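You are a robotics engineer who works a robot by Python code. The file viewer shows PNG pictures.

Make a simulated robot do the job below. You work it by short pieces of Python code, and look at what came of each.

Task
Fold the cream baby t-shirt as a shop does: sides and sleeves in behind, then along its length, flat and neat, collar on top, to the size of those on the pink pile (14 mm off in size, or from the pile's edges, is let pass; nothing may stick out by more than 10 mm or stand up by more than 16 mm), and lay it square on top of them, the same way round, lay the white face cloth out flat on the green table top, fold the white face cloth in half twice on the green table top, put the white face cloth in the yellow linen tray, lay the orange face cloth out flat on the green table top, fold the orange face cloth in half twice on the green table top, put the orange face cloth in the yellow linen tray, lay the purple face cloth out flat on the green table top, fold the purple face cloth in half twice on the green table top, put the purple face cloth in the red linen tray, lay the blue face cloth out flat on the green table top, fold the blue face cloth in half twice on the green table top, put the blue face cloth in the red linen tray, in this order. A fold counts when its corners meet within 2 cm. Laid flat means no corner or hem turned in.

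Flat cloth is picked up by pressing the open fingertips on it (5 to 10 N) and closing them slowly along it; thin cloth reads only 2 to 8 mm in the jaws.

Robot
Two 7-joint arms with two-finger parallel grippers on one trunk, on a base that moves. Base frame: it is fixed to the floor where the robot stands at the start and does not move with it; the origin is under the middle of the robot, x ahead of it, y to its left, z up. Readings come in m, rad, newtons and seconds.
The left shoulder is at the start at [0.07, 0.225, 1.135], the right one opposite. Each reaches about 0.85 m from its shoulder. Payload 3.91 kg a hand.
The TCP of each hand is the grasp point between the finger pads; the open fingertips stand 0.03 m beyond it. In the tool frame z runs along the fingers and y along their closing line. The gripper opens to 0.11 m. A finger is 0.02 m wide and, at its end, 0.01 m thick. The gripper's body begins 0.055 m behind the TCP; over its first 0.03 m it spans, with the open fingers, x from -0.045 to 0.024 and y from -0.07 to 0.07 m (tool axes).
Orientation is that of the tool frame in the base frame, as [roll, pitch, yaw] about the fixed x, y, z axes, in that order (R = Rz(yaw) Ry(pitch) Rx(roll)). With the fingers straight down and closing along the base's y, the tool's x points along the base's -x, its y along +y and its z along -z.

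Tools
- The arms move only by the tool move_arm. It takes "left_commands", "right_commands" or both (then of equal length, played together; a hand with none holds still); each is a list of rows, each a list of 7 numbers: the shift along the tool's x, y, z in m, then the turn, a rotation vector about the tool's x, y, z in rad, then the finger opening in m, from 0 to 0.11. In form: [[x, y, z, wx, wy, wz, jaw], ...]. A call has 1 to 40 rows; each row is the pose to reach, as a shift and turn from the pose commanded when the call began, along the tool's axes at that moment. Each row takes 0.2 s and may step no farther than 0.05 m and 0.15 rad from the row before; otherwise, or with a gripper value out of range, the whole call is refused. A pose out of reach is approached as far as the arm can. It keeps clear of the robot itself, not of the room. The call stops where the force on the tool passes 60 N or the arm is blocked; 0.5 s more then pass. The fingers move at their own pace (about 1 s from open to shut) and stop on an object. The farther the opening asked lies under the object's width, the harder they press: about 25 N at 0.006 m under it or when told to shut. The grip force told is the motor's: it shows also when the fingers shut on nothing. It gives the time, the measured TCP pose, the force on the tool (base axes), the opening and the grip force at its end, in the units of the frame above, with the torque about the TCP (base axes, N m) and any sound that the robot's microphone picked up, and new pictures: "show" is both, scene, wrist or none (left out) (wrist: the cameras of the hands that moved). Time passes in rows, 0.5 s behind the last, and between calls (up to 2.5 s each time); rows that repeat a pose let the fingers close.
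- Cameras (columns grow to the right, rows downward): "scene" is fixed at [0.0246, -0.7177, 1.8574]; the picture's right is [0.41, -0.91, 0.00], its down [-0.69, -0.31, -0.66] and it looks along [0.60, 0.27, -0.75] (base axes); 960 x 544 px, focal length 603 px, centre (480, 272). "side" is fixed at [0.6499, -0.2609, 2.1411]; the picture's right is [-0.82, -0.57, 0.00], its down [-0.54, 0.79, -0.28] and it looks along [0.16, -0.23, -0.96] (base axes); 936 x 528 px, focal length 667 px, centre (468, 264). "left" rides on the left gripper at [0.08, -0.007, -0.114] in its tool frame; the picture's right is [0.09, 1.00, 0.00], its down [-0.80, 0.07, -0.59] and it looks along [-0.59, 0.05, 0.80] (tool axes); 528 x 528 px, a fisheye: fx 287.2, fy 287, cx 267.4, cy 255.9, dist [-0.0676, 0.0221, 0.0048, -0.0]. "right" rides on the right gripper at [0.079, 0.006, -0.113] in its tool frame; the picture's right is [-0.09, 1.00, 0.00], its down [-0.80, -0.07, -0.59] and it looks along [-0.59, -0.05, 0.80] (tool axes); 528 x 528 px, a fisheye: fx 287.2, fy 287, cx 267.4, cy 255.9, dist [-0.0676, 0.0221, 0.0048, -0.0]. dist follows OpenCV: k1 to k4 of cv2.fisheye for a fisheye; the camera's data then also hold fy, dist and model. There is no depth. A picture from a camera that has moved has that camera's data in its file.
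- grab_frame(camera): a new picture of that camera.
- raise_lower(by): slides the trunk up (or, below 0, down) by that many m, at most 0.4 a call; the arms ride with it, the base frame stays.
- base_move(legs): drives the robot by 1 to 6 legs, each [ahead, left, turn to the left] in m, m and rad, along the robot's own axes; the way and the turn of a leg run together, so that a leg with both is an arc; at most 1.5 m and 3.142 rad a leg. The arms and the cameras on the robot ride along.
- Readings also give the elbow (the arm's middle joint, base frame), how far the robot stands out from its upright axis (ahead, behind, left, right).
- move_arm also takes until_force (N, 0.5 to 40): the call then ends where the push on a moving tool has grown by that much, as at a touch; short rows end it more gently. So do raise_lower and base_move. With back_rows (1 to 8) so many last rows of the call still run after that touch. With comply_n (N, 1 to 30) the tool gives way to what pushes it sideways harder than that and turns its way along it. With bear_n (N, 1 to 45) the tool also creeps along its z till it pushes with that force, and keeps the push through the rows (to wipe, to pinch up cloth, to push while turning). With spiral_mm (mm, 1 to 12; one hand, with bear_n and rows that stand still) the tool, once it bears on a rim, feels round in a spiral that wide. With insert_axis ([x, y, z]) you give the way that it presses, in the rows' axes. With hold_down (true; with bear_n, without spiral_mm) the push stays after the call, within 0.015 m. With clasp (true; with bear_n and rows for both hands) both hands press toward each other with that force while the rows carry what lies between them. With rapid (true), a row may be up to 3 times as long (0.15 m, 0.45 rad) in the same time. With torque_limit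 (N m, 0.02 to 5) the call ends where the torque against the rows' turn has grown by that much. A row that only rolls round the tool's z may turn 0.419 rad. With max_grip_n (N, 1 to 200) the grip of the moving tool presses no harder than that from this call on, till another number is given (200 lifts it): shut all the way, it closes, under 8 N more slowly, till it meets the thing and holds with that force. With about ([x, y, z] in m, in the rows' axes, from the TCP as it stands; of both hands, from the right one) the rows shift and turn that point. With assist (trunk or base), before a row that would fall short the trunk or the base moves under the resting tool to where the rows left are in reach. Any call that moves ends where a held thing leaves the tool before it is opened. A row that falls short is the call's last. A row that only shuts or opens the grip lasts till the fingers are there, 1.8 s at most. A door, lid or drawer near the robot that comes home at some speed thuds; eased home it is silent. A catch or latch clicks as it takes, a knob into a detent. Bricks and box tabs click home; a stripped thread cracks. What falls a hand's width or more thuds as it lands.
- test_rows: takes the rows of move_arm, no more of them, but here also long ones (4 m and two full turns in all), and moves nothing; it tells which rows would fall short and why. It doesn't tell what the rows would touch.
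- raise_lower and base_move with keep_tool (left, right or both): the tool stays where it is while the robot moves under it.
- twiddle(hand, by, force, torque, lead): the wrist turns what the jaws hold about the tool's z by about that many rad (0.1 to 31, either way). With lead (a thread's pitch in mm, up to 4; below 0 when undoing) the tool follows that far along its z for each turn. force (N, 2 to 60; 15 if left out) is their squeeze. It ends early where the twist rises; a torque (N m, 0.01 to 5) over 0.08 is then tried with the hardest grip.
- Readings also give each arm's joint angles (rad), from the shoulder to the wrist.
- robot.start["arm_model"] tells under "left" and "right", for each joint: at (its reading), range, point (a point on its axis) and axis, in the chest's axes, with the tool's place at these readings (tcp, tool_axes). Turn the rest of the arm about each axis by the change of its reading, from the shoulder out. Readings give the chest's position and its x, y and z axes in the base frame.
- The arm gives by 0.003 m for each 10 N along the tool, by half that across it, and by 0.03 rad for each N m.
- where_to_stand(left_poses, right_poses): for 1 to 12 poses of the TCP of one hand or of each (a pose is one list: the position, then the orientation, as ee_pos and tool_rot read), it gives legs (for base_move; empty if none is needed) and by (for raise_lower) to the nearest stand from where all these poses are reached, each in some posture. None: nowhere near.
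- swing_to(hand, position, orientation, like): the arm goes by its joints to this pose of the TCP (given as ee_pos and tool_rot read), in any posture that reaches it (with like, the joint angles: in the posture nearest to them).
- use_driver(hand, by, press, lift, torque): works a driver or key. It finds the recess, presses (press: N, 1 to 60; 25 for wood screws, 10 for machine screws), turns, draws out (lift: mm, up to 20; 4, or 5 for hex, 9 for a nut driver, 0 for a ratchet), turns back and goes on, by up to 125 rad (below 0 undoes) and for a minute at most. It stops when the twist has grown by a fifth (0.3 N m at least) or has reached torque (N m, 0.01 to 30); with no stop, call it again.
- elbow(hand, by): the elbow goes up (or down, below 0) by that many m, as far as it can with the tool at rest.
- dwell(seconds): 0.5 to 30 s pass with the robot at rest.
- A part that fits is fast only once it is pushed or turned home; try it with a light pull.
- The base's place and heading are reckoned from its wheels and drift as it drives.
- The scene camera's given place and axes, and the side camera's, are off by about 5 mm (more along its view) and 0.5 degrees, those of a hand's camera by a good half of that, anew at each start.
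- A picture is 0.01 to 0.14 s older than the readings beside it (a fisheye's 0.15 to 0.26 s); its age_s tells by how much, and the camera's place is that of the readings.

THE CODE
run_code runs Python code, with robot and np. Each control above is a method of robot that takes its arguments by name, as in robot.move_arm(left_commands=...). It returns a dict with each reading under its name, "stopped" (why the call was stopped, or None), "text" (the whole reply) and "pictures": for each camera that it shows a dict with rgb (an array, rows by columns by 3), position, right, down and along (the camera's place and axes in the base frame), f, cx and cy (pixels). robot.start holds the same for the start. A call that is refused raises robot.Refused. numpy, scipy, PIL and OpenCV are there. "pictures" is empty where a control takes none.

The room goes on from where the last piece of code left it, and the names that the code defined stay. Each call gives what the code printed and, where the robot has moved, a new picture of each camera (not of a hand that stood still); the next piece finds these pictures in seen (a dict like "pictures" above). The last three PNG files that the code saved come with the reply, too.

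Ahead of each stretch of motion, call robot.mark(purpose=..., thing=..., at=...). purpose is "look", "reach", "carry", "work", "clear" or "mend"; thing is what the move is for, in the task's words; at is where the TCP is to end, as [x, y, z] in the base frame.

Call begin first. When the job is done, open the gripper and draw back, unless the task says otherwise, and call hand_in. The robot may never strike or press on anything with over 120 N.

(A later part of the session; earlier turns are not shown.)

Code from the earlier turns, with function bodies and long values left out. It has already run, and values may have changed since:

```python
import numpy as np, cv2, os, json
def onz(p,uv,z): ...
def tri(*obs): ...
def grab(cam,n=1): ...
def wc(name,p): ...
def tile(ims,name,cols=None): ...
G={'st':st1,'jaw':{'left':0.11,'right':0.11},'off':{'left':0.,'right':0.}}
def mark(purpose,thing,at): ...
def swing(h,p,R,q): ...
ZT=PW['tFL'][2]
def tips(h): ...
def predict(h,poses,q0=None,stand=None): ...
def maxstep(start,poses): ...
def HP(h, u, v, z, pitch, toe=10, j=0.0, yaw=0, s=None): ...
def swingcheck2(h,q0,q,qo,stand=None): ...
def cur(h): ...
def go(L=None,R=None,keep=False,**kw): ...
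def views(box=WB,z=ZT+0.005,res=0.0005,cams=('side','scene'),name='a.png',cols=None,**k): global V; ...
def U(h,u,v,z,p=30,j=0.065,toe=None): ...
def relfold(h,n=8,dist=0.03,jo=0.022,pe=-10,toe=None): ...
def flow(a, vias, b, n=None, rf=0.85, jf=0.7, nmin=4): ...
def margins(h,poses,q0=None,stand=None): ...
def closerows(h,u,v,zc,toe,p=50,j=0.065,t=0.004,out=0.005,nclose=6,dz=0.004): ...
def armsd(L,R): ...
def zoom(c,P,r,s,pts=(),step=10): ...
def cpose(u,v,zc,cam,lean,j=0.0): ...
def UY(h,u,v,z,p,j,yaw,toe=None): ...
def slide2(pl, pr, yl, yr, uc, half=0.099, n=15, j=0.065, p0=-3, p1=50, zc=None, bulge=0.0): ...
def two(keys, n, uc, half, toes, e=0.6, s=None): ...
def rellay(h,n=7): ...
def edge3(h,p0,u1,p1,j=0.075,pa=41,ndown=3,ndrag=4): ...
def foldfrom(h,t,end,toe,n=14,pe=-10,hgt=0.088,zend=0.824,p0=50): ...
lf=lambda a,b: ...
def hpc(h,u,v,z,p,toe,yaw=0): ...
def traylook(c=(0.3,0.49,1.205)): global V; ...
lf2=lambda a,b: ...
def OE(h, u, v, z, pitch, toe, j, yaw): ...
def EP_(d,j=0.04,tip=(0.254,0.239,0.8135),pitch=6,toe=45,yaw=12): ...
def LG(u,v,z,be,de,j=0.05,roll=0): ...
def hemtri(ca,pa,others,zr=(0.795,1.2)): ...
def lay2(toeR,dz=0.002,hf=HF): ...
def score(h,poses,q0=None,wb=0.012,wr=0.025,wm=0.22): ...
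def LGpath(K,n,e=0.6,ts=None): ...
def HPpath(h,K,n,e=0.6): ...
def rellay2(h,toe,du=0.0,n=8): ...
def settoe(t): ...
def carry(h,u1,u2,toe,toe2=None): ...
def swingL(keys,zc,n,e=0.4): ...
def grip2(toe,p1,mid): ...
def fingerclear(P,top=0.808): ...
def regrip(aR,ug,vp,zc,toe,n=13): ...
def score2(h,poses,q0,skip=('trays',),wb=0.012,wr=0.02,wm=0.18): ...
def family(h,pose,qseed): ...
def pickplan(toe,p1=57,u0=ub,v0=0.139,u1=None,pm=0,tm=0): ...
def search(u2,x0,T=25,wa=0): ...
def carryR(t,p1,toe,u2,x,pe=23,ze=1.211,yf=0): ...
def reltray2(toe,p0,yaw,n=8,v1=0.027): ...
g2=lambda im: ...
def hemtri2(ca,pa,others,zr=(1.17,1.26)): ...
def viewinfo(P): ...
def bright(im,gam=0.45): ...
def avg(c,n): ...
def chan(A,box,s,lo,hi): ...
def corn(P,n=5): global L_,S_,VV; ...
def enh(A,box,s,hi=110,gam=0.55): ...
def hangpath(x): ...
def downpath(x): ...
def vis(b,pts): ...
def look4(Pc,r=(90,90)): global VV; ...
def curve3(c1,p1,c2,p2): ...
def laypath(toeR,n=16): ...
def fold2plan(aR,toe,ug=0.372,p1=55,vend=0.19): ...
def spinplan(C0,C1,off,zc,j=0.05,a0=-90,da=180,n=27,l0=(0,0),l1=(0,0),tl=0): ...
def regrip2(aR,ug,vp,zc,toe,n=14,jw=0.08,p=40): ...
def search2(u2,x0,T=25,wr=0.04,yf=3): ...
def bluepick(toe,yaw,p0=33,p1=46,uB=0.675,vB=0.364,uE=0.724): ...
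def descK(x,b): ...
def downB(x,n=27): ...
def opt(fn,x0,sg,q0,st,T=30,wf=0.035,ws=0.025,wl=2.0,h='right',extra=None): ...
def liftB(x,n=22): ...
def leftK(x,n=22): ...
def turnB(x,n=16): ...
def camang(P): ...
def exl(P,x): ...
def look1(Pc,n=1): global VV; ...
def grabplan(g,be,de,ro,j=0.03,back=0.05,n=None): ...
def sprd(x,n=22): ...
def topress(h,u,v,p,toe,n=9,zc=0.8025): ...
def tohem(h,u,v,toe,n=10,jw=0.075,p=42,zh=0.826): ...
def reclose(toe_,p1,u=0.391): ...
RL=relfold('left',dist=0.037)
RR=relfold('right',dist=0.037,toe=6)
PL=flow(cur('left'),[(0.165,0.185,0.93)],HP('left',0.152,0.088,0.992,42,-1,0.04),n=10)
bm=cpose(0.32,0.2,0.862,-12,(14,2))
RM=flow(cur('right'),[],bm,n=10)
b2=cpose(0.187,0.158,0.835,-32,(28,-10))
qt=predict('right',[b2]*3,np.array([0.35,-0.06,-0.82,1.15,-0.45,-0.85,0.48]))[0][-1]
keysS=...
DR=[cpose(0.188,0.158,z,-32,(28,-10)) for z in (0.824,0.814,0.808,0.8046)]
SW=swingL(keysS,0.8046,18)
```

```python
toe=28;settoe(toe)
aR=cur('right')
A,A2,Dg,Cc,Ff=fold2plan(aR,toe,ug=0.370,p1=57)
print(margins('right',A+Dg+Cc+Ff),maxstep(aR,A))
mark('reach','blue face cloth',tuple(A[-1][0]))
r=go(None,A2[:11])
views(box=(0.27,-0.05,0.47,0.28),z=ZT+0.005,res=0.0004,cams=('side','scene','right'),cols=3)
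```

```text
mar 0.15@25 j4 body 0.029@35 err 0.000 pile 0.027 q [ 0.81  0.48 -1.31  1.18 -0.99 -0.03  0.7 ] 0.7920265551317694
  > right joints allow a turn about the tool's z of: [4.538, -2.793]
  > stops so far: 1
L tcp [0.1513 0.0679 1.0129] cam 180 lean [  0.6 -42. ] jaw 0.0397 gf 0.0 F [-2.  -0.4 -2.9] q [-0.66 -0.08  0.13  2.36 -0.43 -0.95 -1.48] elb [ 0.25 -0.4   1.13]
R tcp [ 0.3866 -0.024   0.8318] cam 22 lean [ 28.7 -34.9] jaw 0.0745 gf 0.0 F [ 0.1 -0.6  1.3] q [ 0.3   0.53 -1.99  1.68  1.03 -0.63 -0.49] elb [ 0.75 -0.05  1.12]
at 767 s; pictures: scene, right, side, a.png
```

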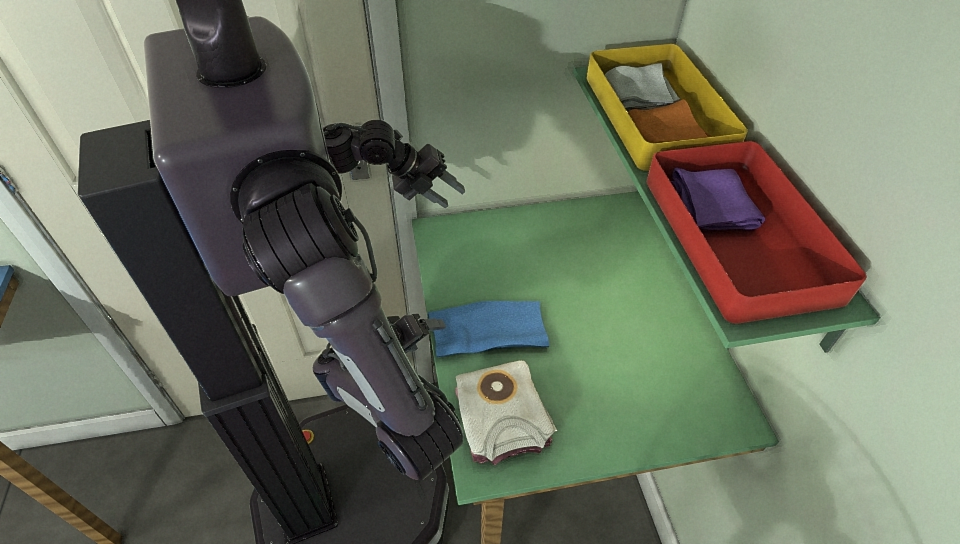

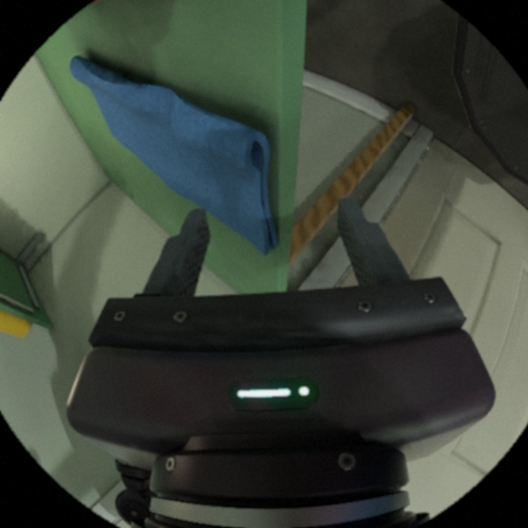

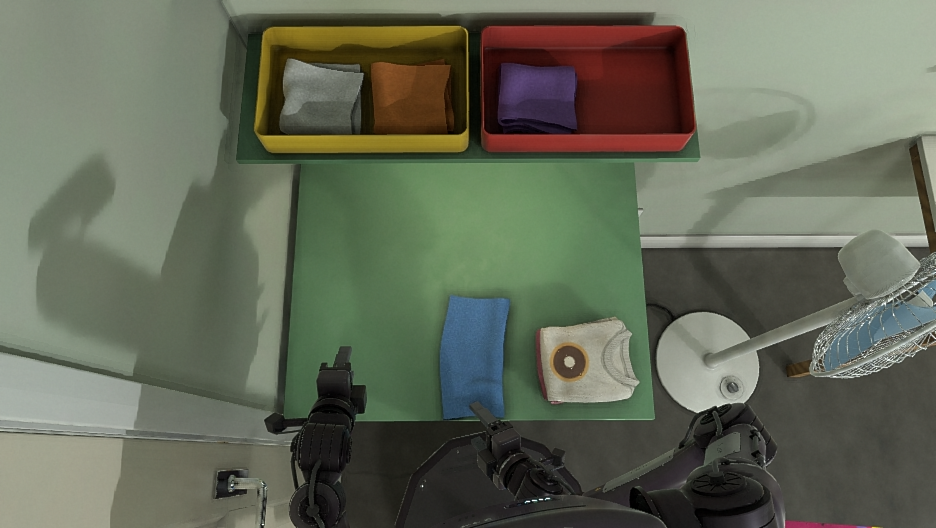

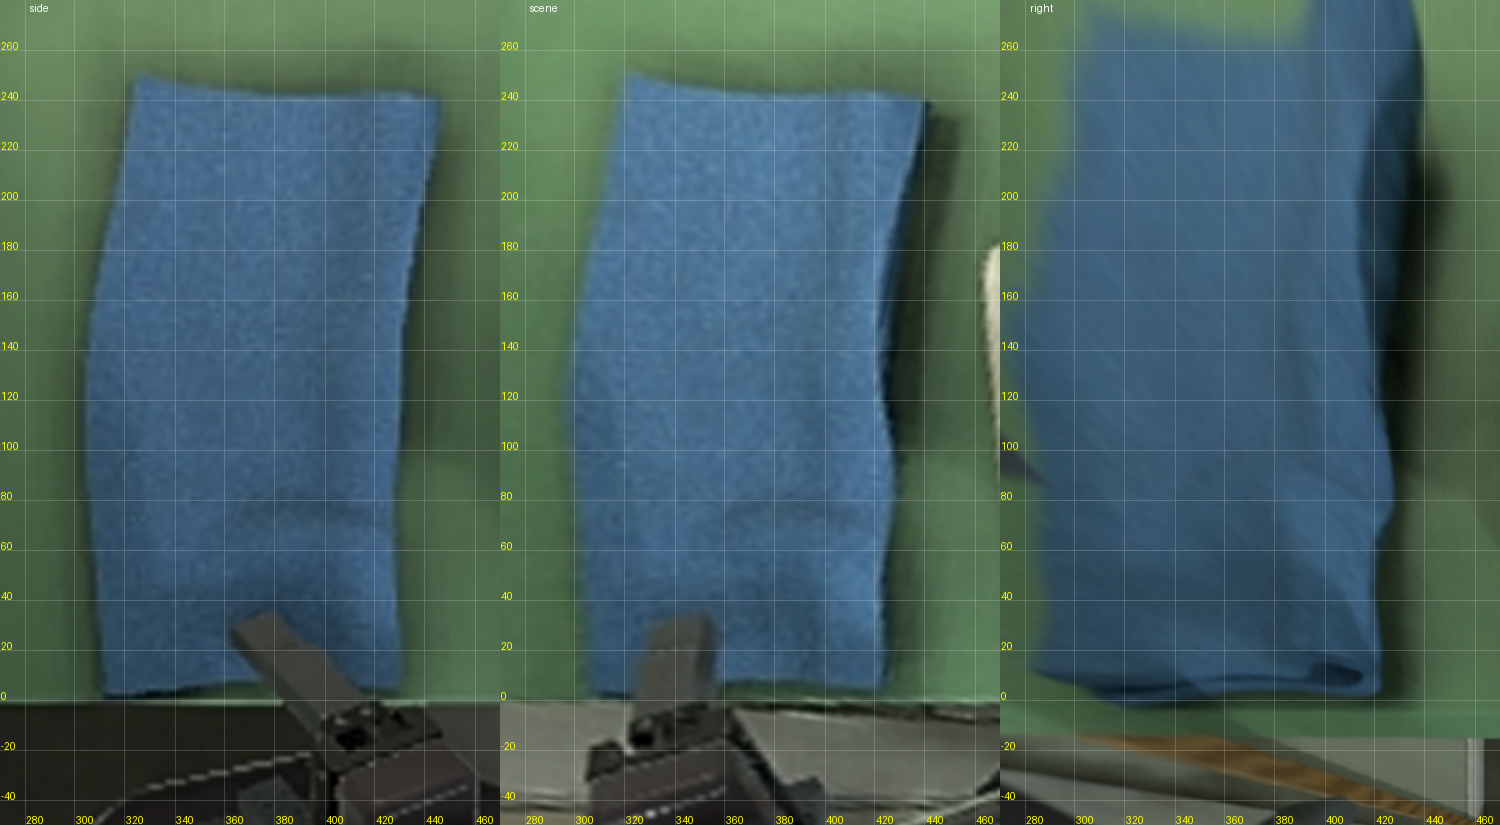

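```python
zc=0.8045+0.01*np.sin(np.radians(toe));ug=0.371
D1=[U('right',ug,0.032,zc+0.018,42,0.075,toe),U('right',ug,0.032,zc+0.009,42,0.075,toe),U('right',ug,0.032,zc+0.003,41,0.075,toe),U('right',ug,0.032,zc,41,0.075,toe)]
Dg=[U('right',ug+0.006*s,0.032-0.030*s,zc-0.0012,41+16*s,0.075-0.019*s,toe) for s in np.linspace(0.2,1,5)]
Cc=closerows('right',0.377,0.002,zc,toe,p=57,t=0.007,dz=0.004,out=0.005,j=0.056)
print(margins('right',D1+Dg+Cc))
r=go(None,D1+Dg,keep=True)
views(box=(0.27,-0.06,0.47,0.26),z=ZT+0.005,res=0.0004,cams=('side','scene'),cols=2)
```

```text
mar 0.15@14 j4 body 0.049@8 err 0.000  q [ 0.18  0.39 -2.01  1.42  1.31 -0.44 -0.62]
  > right joints allow a turn about the tool's z of: [4.712, -2.618]
  > stops so far: 1
L tcp [0.1514 0.0676 1.0129] cam 180 lean [  0.6 -42. ] jaw 0.0397 gf 0.1 F [-2.4  0.4 -3.1] q [-0.66 -0.08  0.13  2.35 -0.43 -0.94 -1.48] elb [ 0.25 -0.4   1.13]
R tcp [ 0.3907 -0.0355  0.7987] cam 24 lean [ 27.6 -48.1] jaw 0.0560 gf 0.9 F [-0.5  0.1  3.3] q [ 0.12  0.33 -1.98  1.27  1.3  -0.4  -0.56] elb [ 0.71 -0.1   1.09]
at 770 s; pictures: scene, right, side, a.png
```

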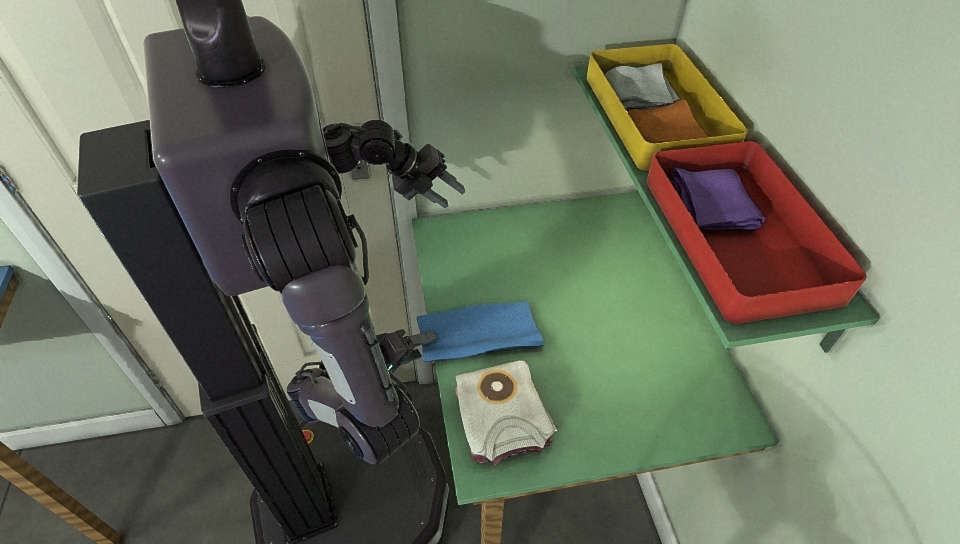

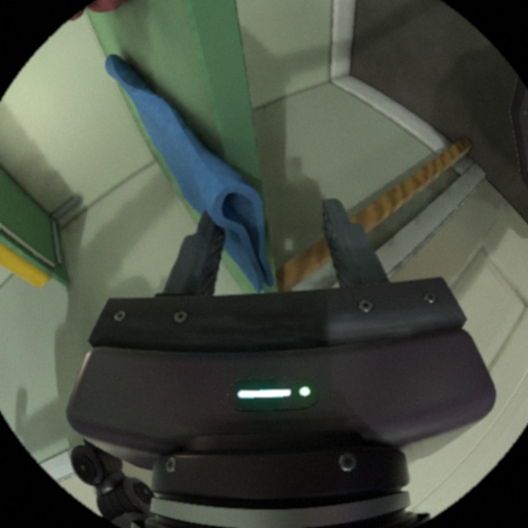

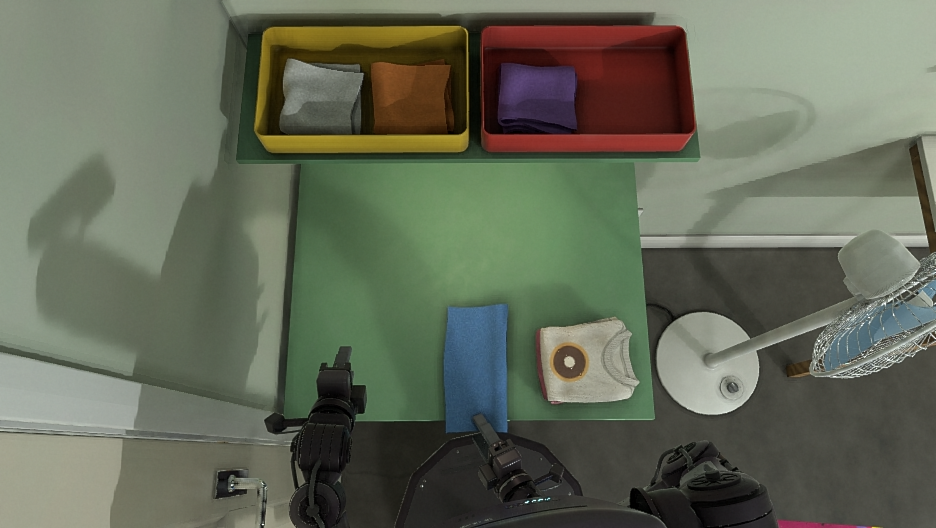

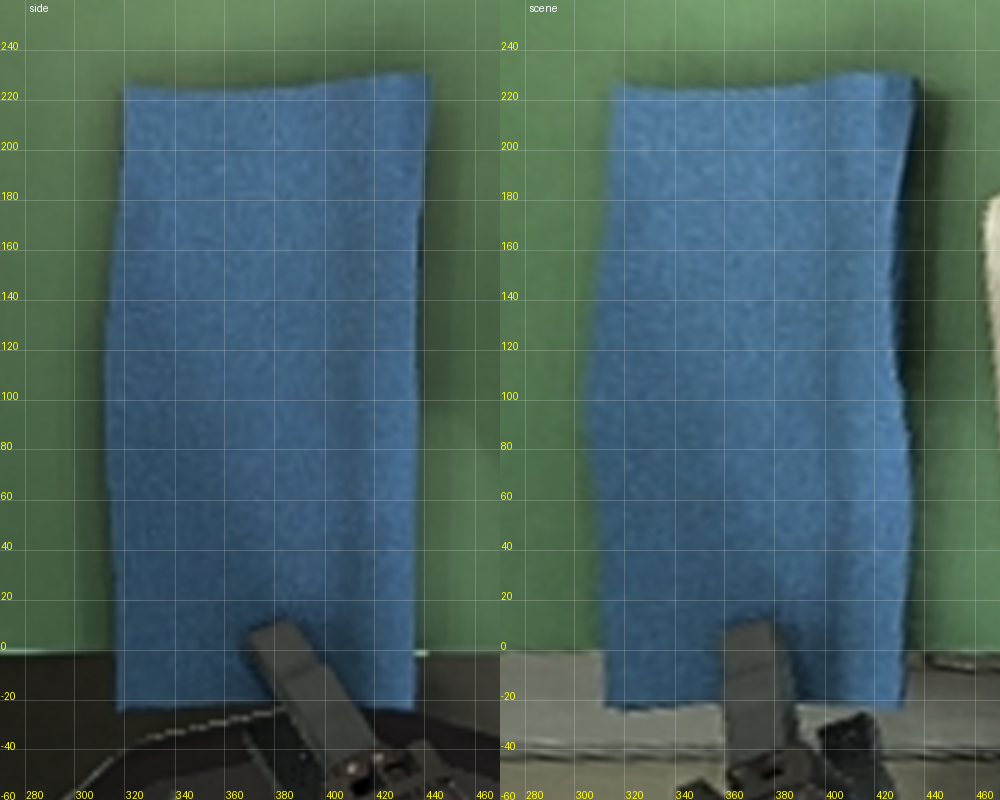

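```python
r=go(None,Cc)
tr=tips('right')[1:3].mean(0);print(tr)
views(box=(0.27,-0.06,0.47,0.26),z=ZT+0.005,res=0.0004,cams=('side','scene'),cols=2)
```

```text
> right joints allow a turn about the tool's z of: [4.712, -2.443]
  > stops so far: 1
L tcp [0.1514 0.0677 1.0129] cam 180 lean [  0.6 -42. ] jaw 0.0397 gf 0.0 F [-2.6  0.3 -2.9] q [-0.66 -0.08  0.13  2.36 -0.43 -0.94 -1.48] elb [ 0.25 -0.4   1.13]
R tcp [ 0.3912 -0.027   0.8241] cam 24 lean [ 27.8 -47.9] jaw 0.0055 gf 16.8 F [-0.7  0.  -0.7] q [ 0.08  0.41 -1.86  1.43  1.25 -0.35 -0.69] elb [ 0.73 -0.11  1.1 ]
[ 0.3772 -0.0048  0.8097]
at 772 s; pictures: scene, right, side, a.png
```

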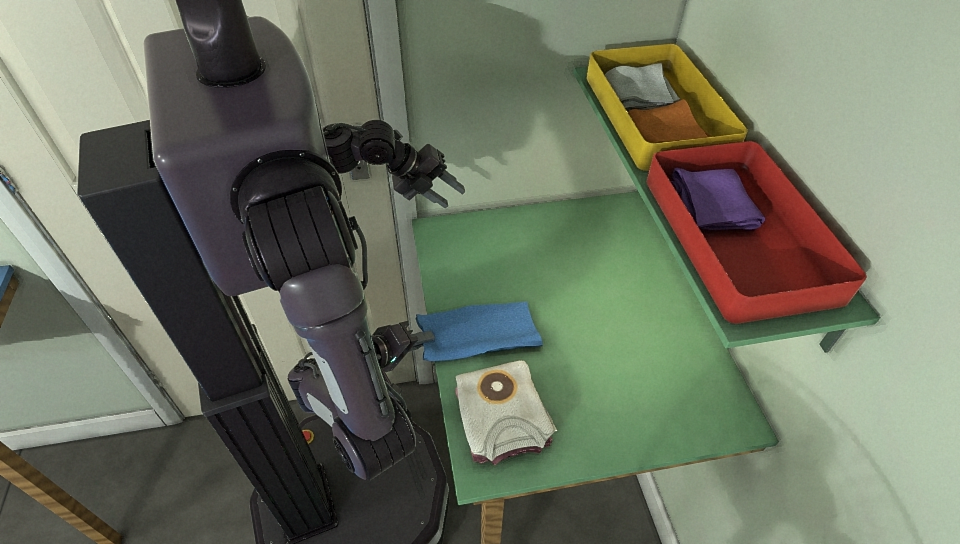

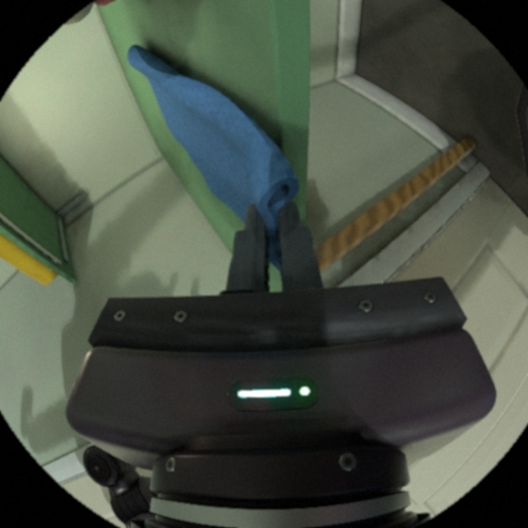

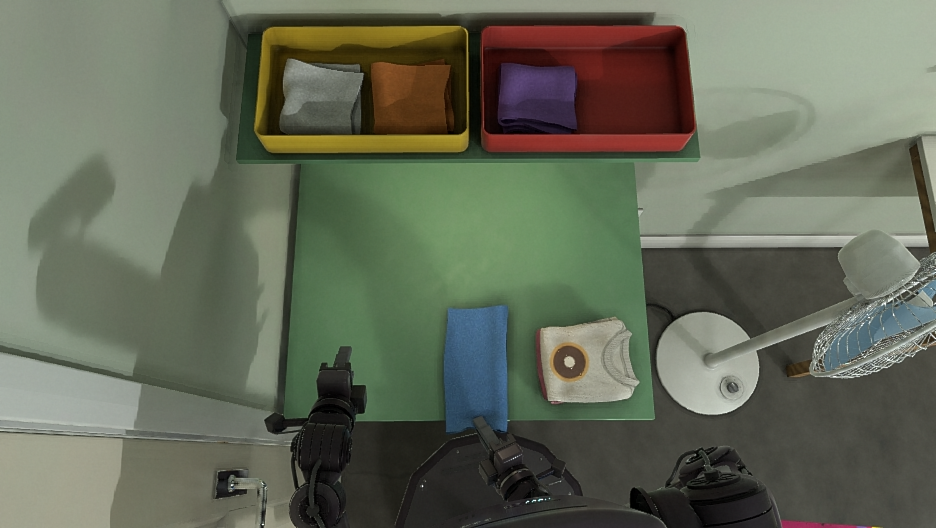

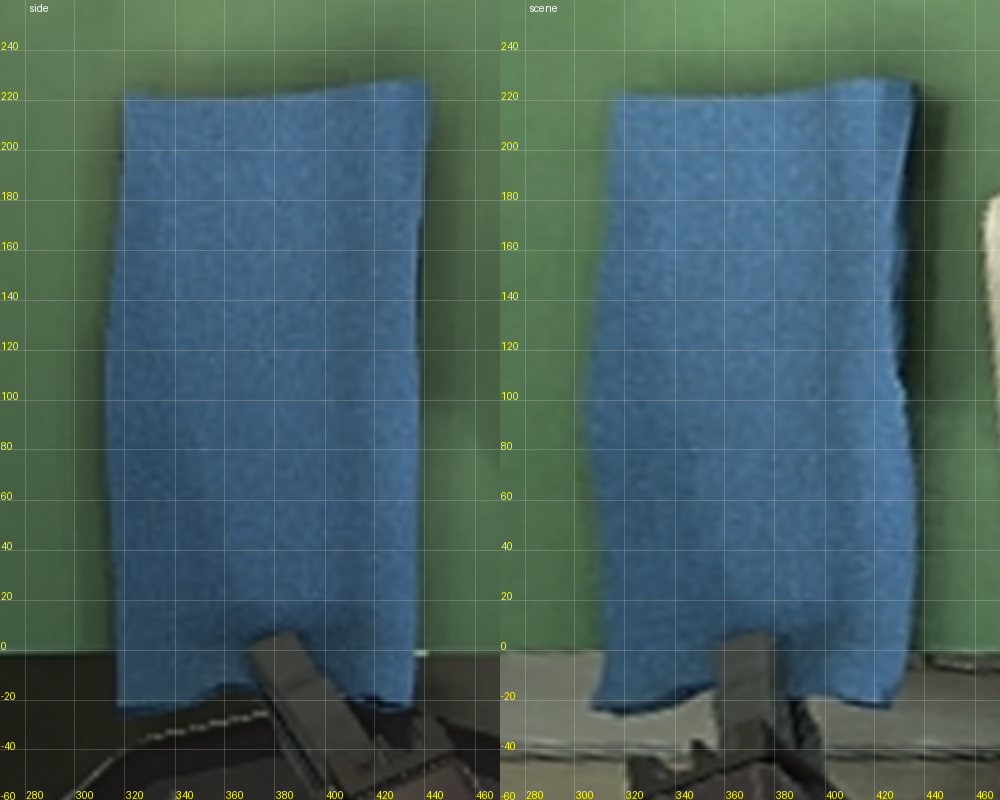

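```python
Ff=foldfrom('right',tr,(0.382,0.1915),toe,16,pe=-12,zend=0.831,p0=57)
print(margins('right',Ff),maxstep(cur('right'),Ff))
mark('work','blue face cloth',tuple(Ff[-1][0]))
r=go(None,Ff)
views(box=(0.27,0.05,0.49,0.28),z=ZT+0.005,res=0.0004,cams=('side','left','right'),cols=3)
```

```text
mar 0.25@0 j4 body 0.027@5 err 0.000 pile 0.027 q [ 0.72  0.48 -1.16  1.16 -1.06 -0.11  0.61] 0.6566990014614479
  > right joints allow a turn about the tool's z of: [3.142, -4.363]
  > stops so far: 1
L tcp [0.1515 0.0681 1.0128] cam 180 lean [  0.7 -42. ] jaw 0.0397 gf 0.1 F [-2.2 -0.  -2.4] q [-0.66 -0.08  0.13  2.36 -0.42 -0.94 -1.49] elb [ 0.25 -0.4   1.13]
R tcp [0.3954 0.1973 0.8569] cam 354 lean [27.8 10.6] jaw 0.0055 gf 16.6 F [ 0.1 -1.6  1.9] q [ 0.69  0.48 -1.1   1.19 -1.08 -0.15  0.6 ] elb [0.72 0.06 1.18]
at 776 s; pictures: scene, right, side, a.png
```

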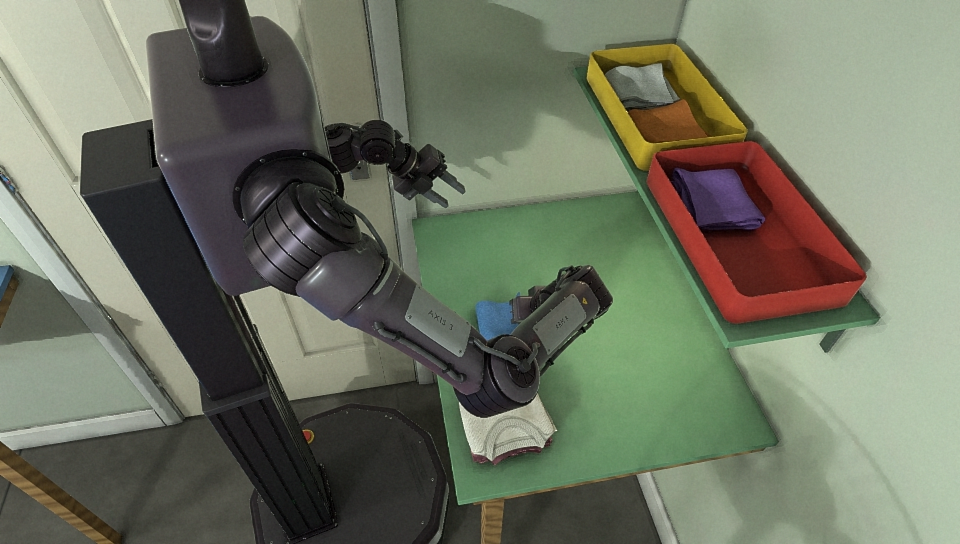

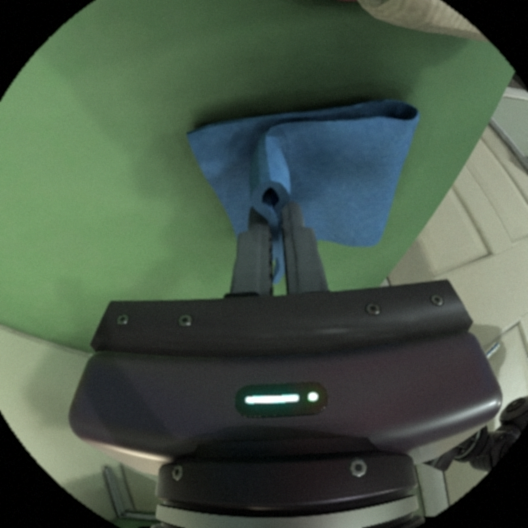

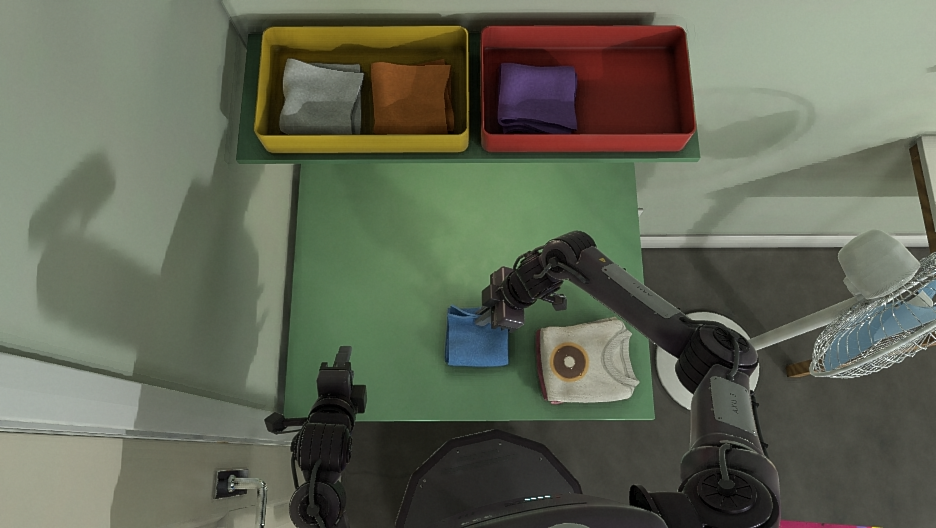

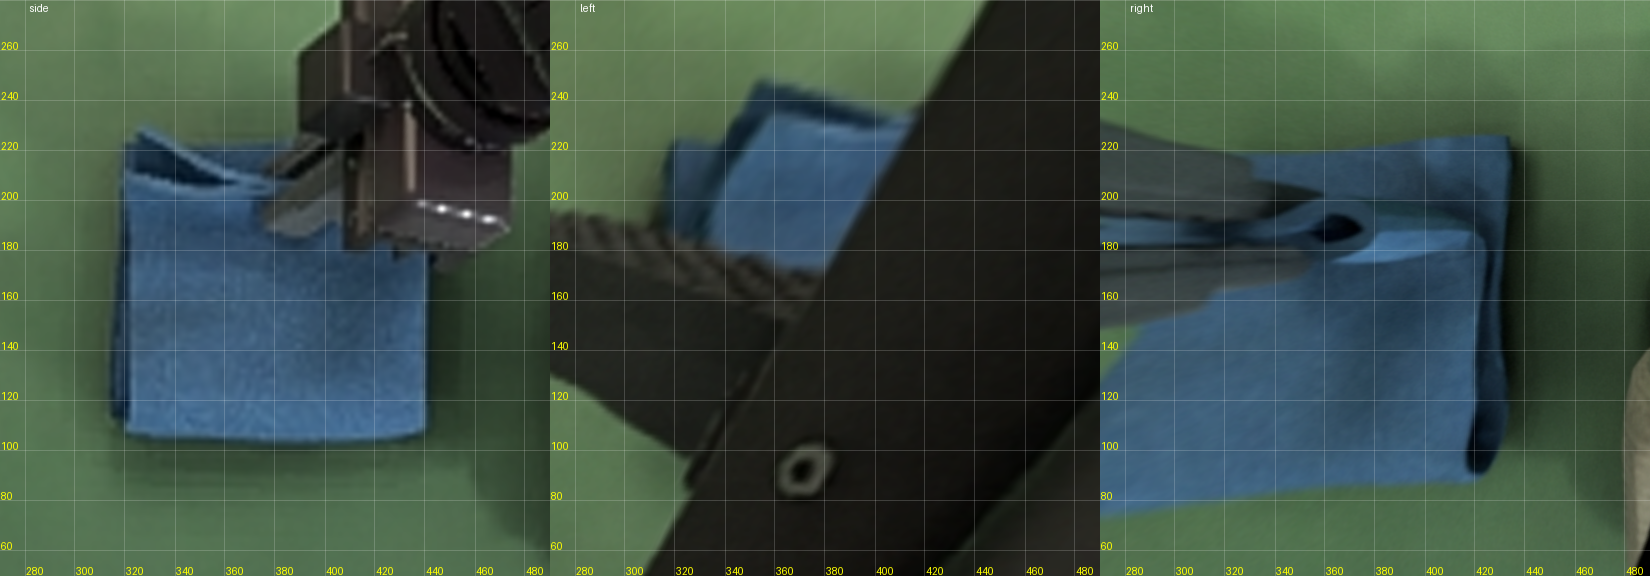

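```python
RR=relfold('right',dist=0.036,jo=0.022,pe=-12,toe=toe)
print(margins('right',RR))
mark('clear','blue face cloth',tuple(RR[-1][0]))
r=go(None,RR)
VV={c:wc(c,grab(c,5)) for c in('side','scene','left','right')}
P0=np.array([0.322,0.224,0.808])
tile([bright(zoom(VV['right'],P0,44,10),0.55),bright(zoom(VV['scene'],P0,29,15),0.6),bright(zoom(VV['side'],P0,29,15),0.6),bright(zoom(VV['left'],P0,44,10),0.5)],'b.png',2)
```

```text
mar 0.30@7 j4 body 0.053@5 err 0.000 shelf 0.047 pile 0.025 q [ 0.8   0.44 -1.09  1.07 -1.17 -0.1   0.58]
  > right joints allow a turn about the tool's z of: [2.793, -4.538]
  > stops so far: 1
L tcp [0.1517 0.0679 1.013 ] cam 180 lean [  0.7 -42. ] jaw 0.0397 gf 0.1 F [-1.7  0.1 -3. ] q [-0.66 -0.08  0.13  2.36 -0.43 -0.94 -1.48] elb [ 0.25 -0.4   1.13]
R tcp [0.396  0.2384 0.8891] cam 354 lean [28.3 10.6] jaw 0.0255 gf 0.0 F [-1.6 -0.4  0.2] q [ 0.8   0.45 -1.08  1.09 -1.17 -0.1   0.59] elb [0.7  0.08 1.19]
at 778 s; pictures: scene, right, side, b.png
```

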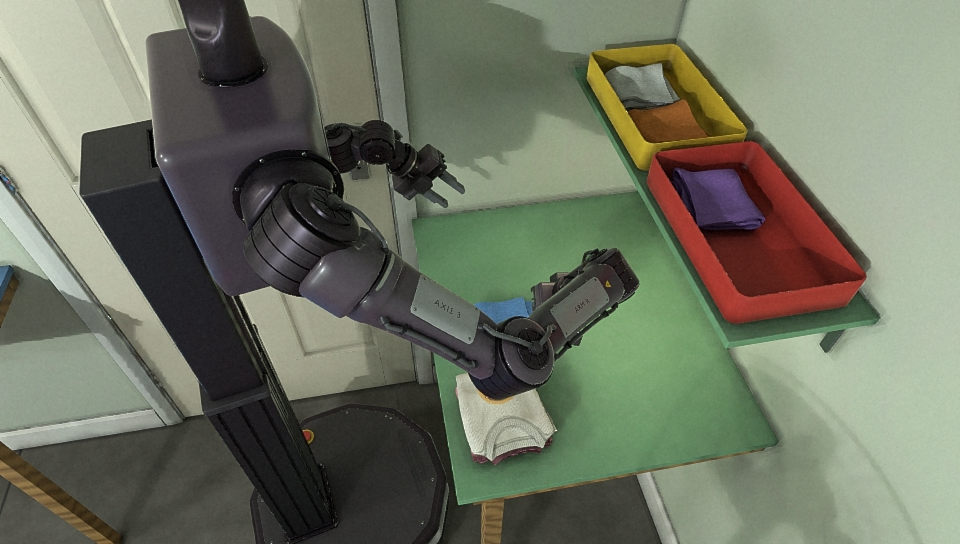

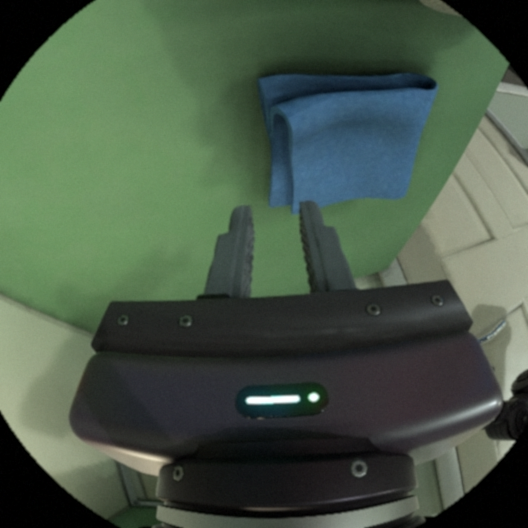

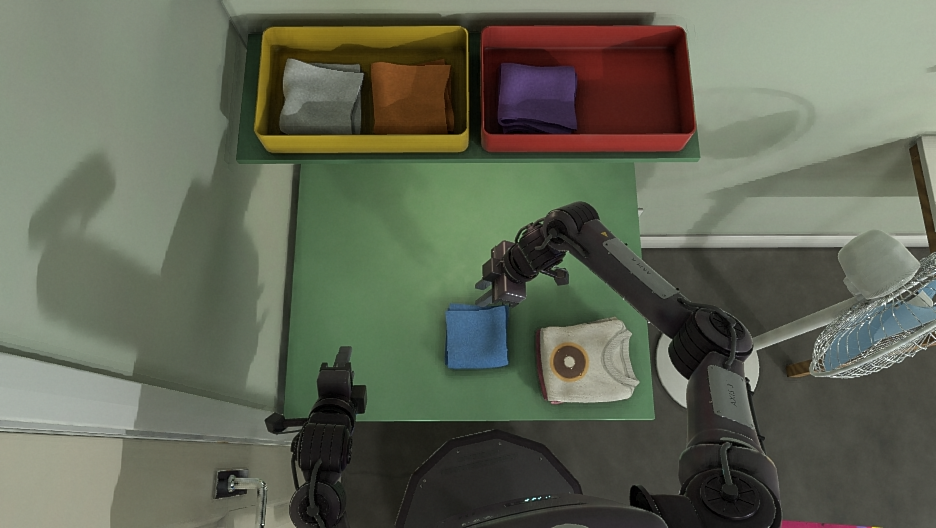

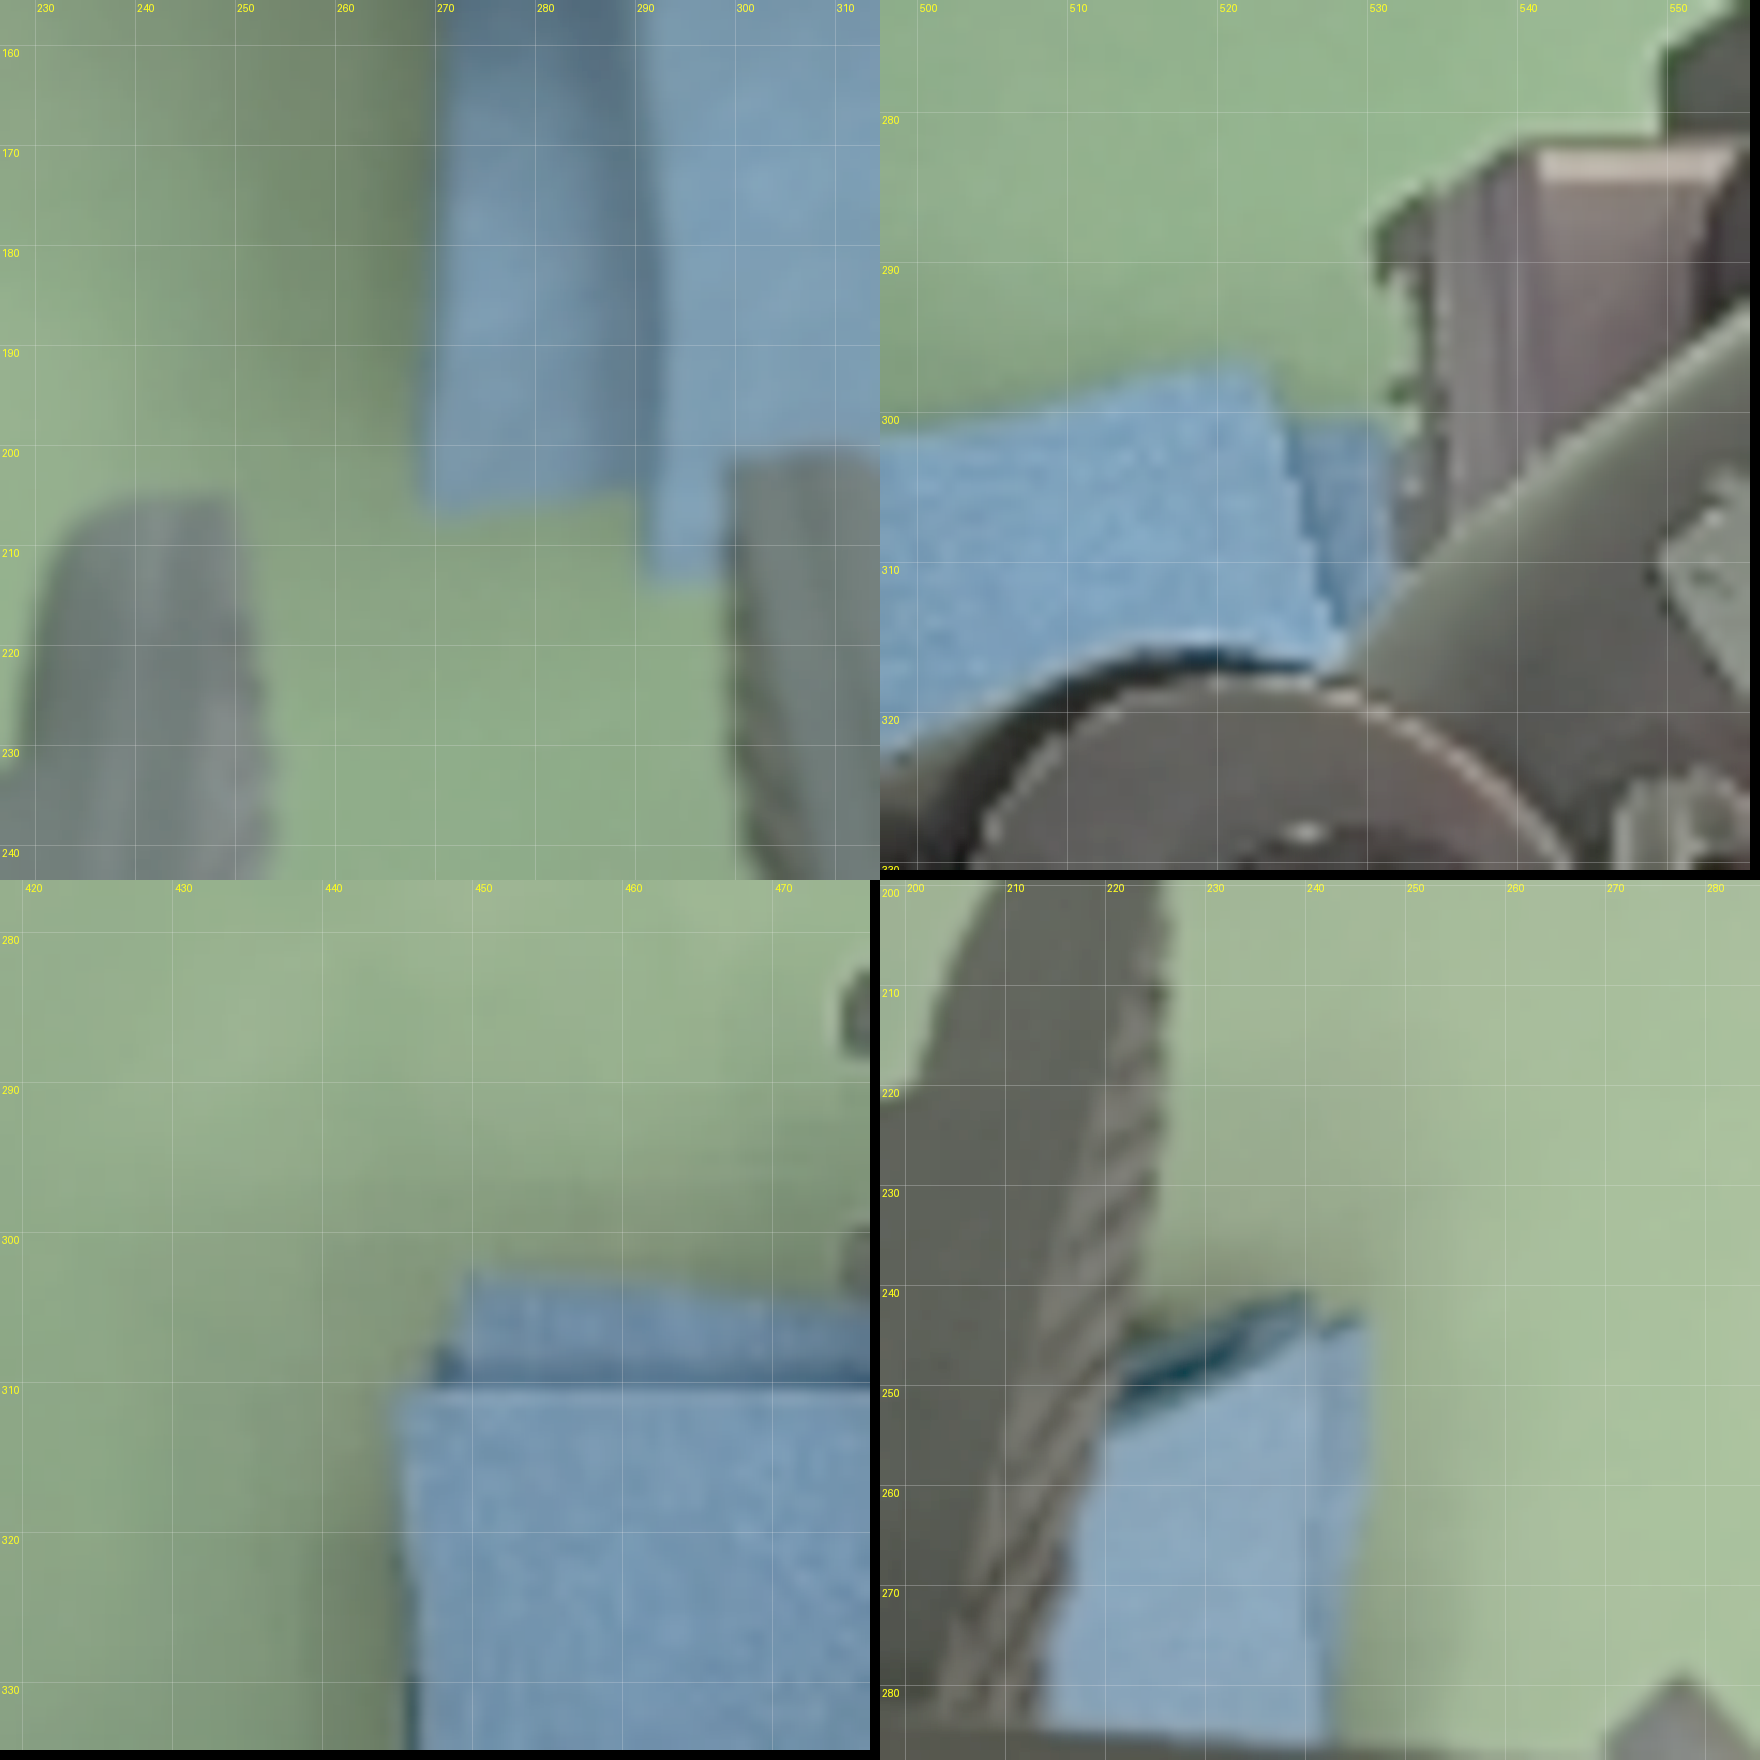

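```python
print('L4',tri((VV['right'],(291,214)),(VV['scene'],(522.7,296.4)),(VV['side'],(444.7,310)),(VV['left'],(241,244.5))))
print('L3',tri((VV['right'],(268.5,207.3)),(VV['scene'],(531.3,300.4)),(VV['side'],(449.7,302.3)),(VV['left'],(246,242.5))))
print('L1',onz(VV['left'],(240.5,240.5),0.801),onz(VV['left'],(240.5,240.5),0.805))
views(box=(0.28,0.08,0.47,0.27),z=ZT+0.008,res=0.0004,cams=('side','left','right'),cols=3)
```

```text
L4 (array([0.3135, 0.2126, 0.82  ]), [np.float64(0.00205355095169412), np.float64(0.0006378057503130573), np.float64(0.0019717032998582333), np.float64(0.0015126799137488635)])
L3 (array([0.3218, 0.2301, 0.812 ]), [np.float64(0.0027098244260476798), np.float64(0.0011415394901597808), np.float64(0.003126335264128588), np.float64(0.002856149927252782)])
L1 [0.3196 0.2254 0.801 ] [0.3163 0.2222 0.805 ]
at 778 s; pictures: a.png
```

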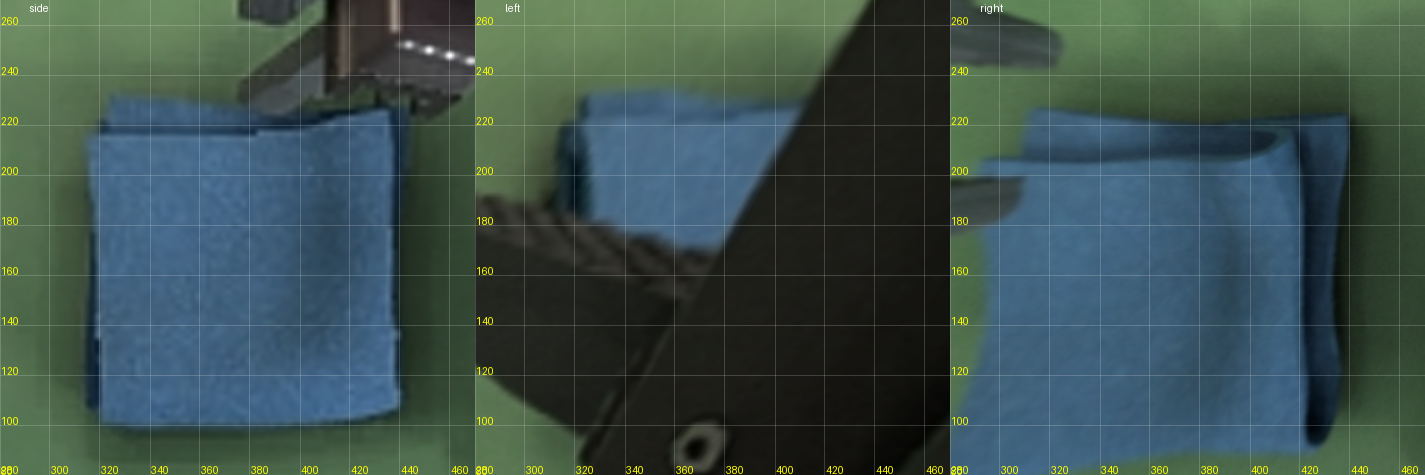

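```python
def edgepose(u,v,z,toe_=16,p=0):
    # pose whose lowest (right) fingertip edge is at u,v,z
    P=HP('right',0,0,0,p,toe_);e=P[1]@np.array([0.01,0,0.03]);return (np.array([u,v,z])-e,P[1],0.0)
curve3(VV['side'],[(444.7,310),(445.5,316),(446,322),(446.5,330)],VV['left'],[(241,244.5),(232,248.5),(220,254.5)])
st=cur('right')
b=edgepose(0.307,0.187,0.826)
N1=flow(st,[(0.325,0.205,0.856)],b,jf=0.6)
N2=[edgepose(0.308,0.187,0.817),edgepose(0.309,0.187,0.8118)]
N3=[edgepose(0.309+0.011*s,0.187+0.008*s,0.8118) for s in (0.2,0.45,0.7,0.9,1)]
print(len(N1),margins('right',N1+N2+N3),armsd([cur('left')]*len(N1+N2+N3),N1+N2+N3).min())
print(np.round([P[0]+P[1]@np.array([0.01,0,0.03]) for P in N1],3))
```

```text
(444.7, 310) [241. 244.] [0.3146 0.2148 0.8162] 0.0003
(445.5, 316) [234. 247.] [0.3161 0.203  0.8153] 0.0
(446, 322) [228. 251.] [0.3171 0.1908 0.8152] 0.0
(446.5, 330) [220. 254.] [0.3178 0.1752 0.8164] 0.001
4 mar 0.33@0 j4 body 0.042@5 err 0.000  q [ 0.77  0.25 -1.27  1.1  -0.98 -0.48  0.68] 0.138
[[0.372 0.224 0.858]
 [0.342 0.209 0.854]
 [0.318 0.195 0.841]
 [0.307 0.187 0.826]]
at 778 s; pictures: none, as the robot has not moved
```

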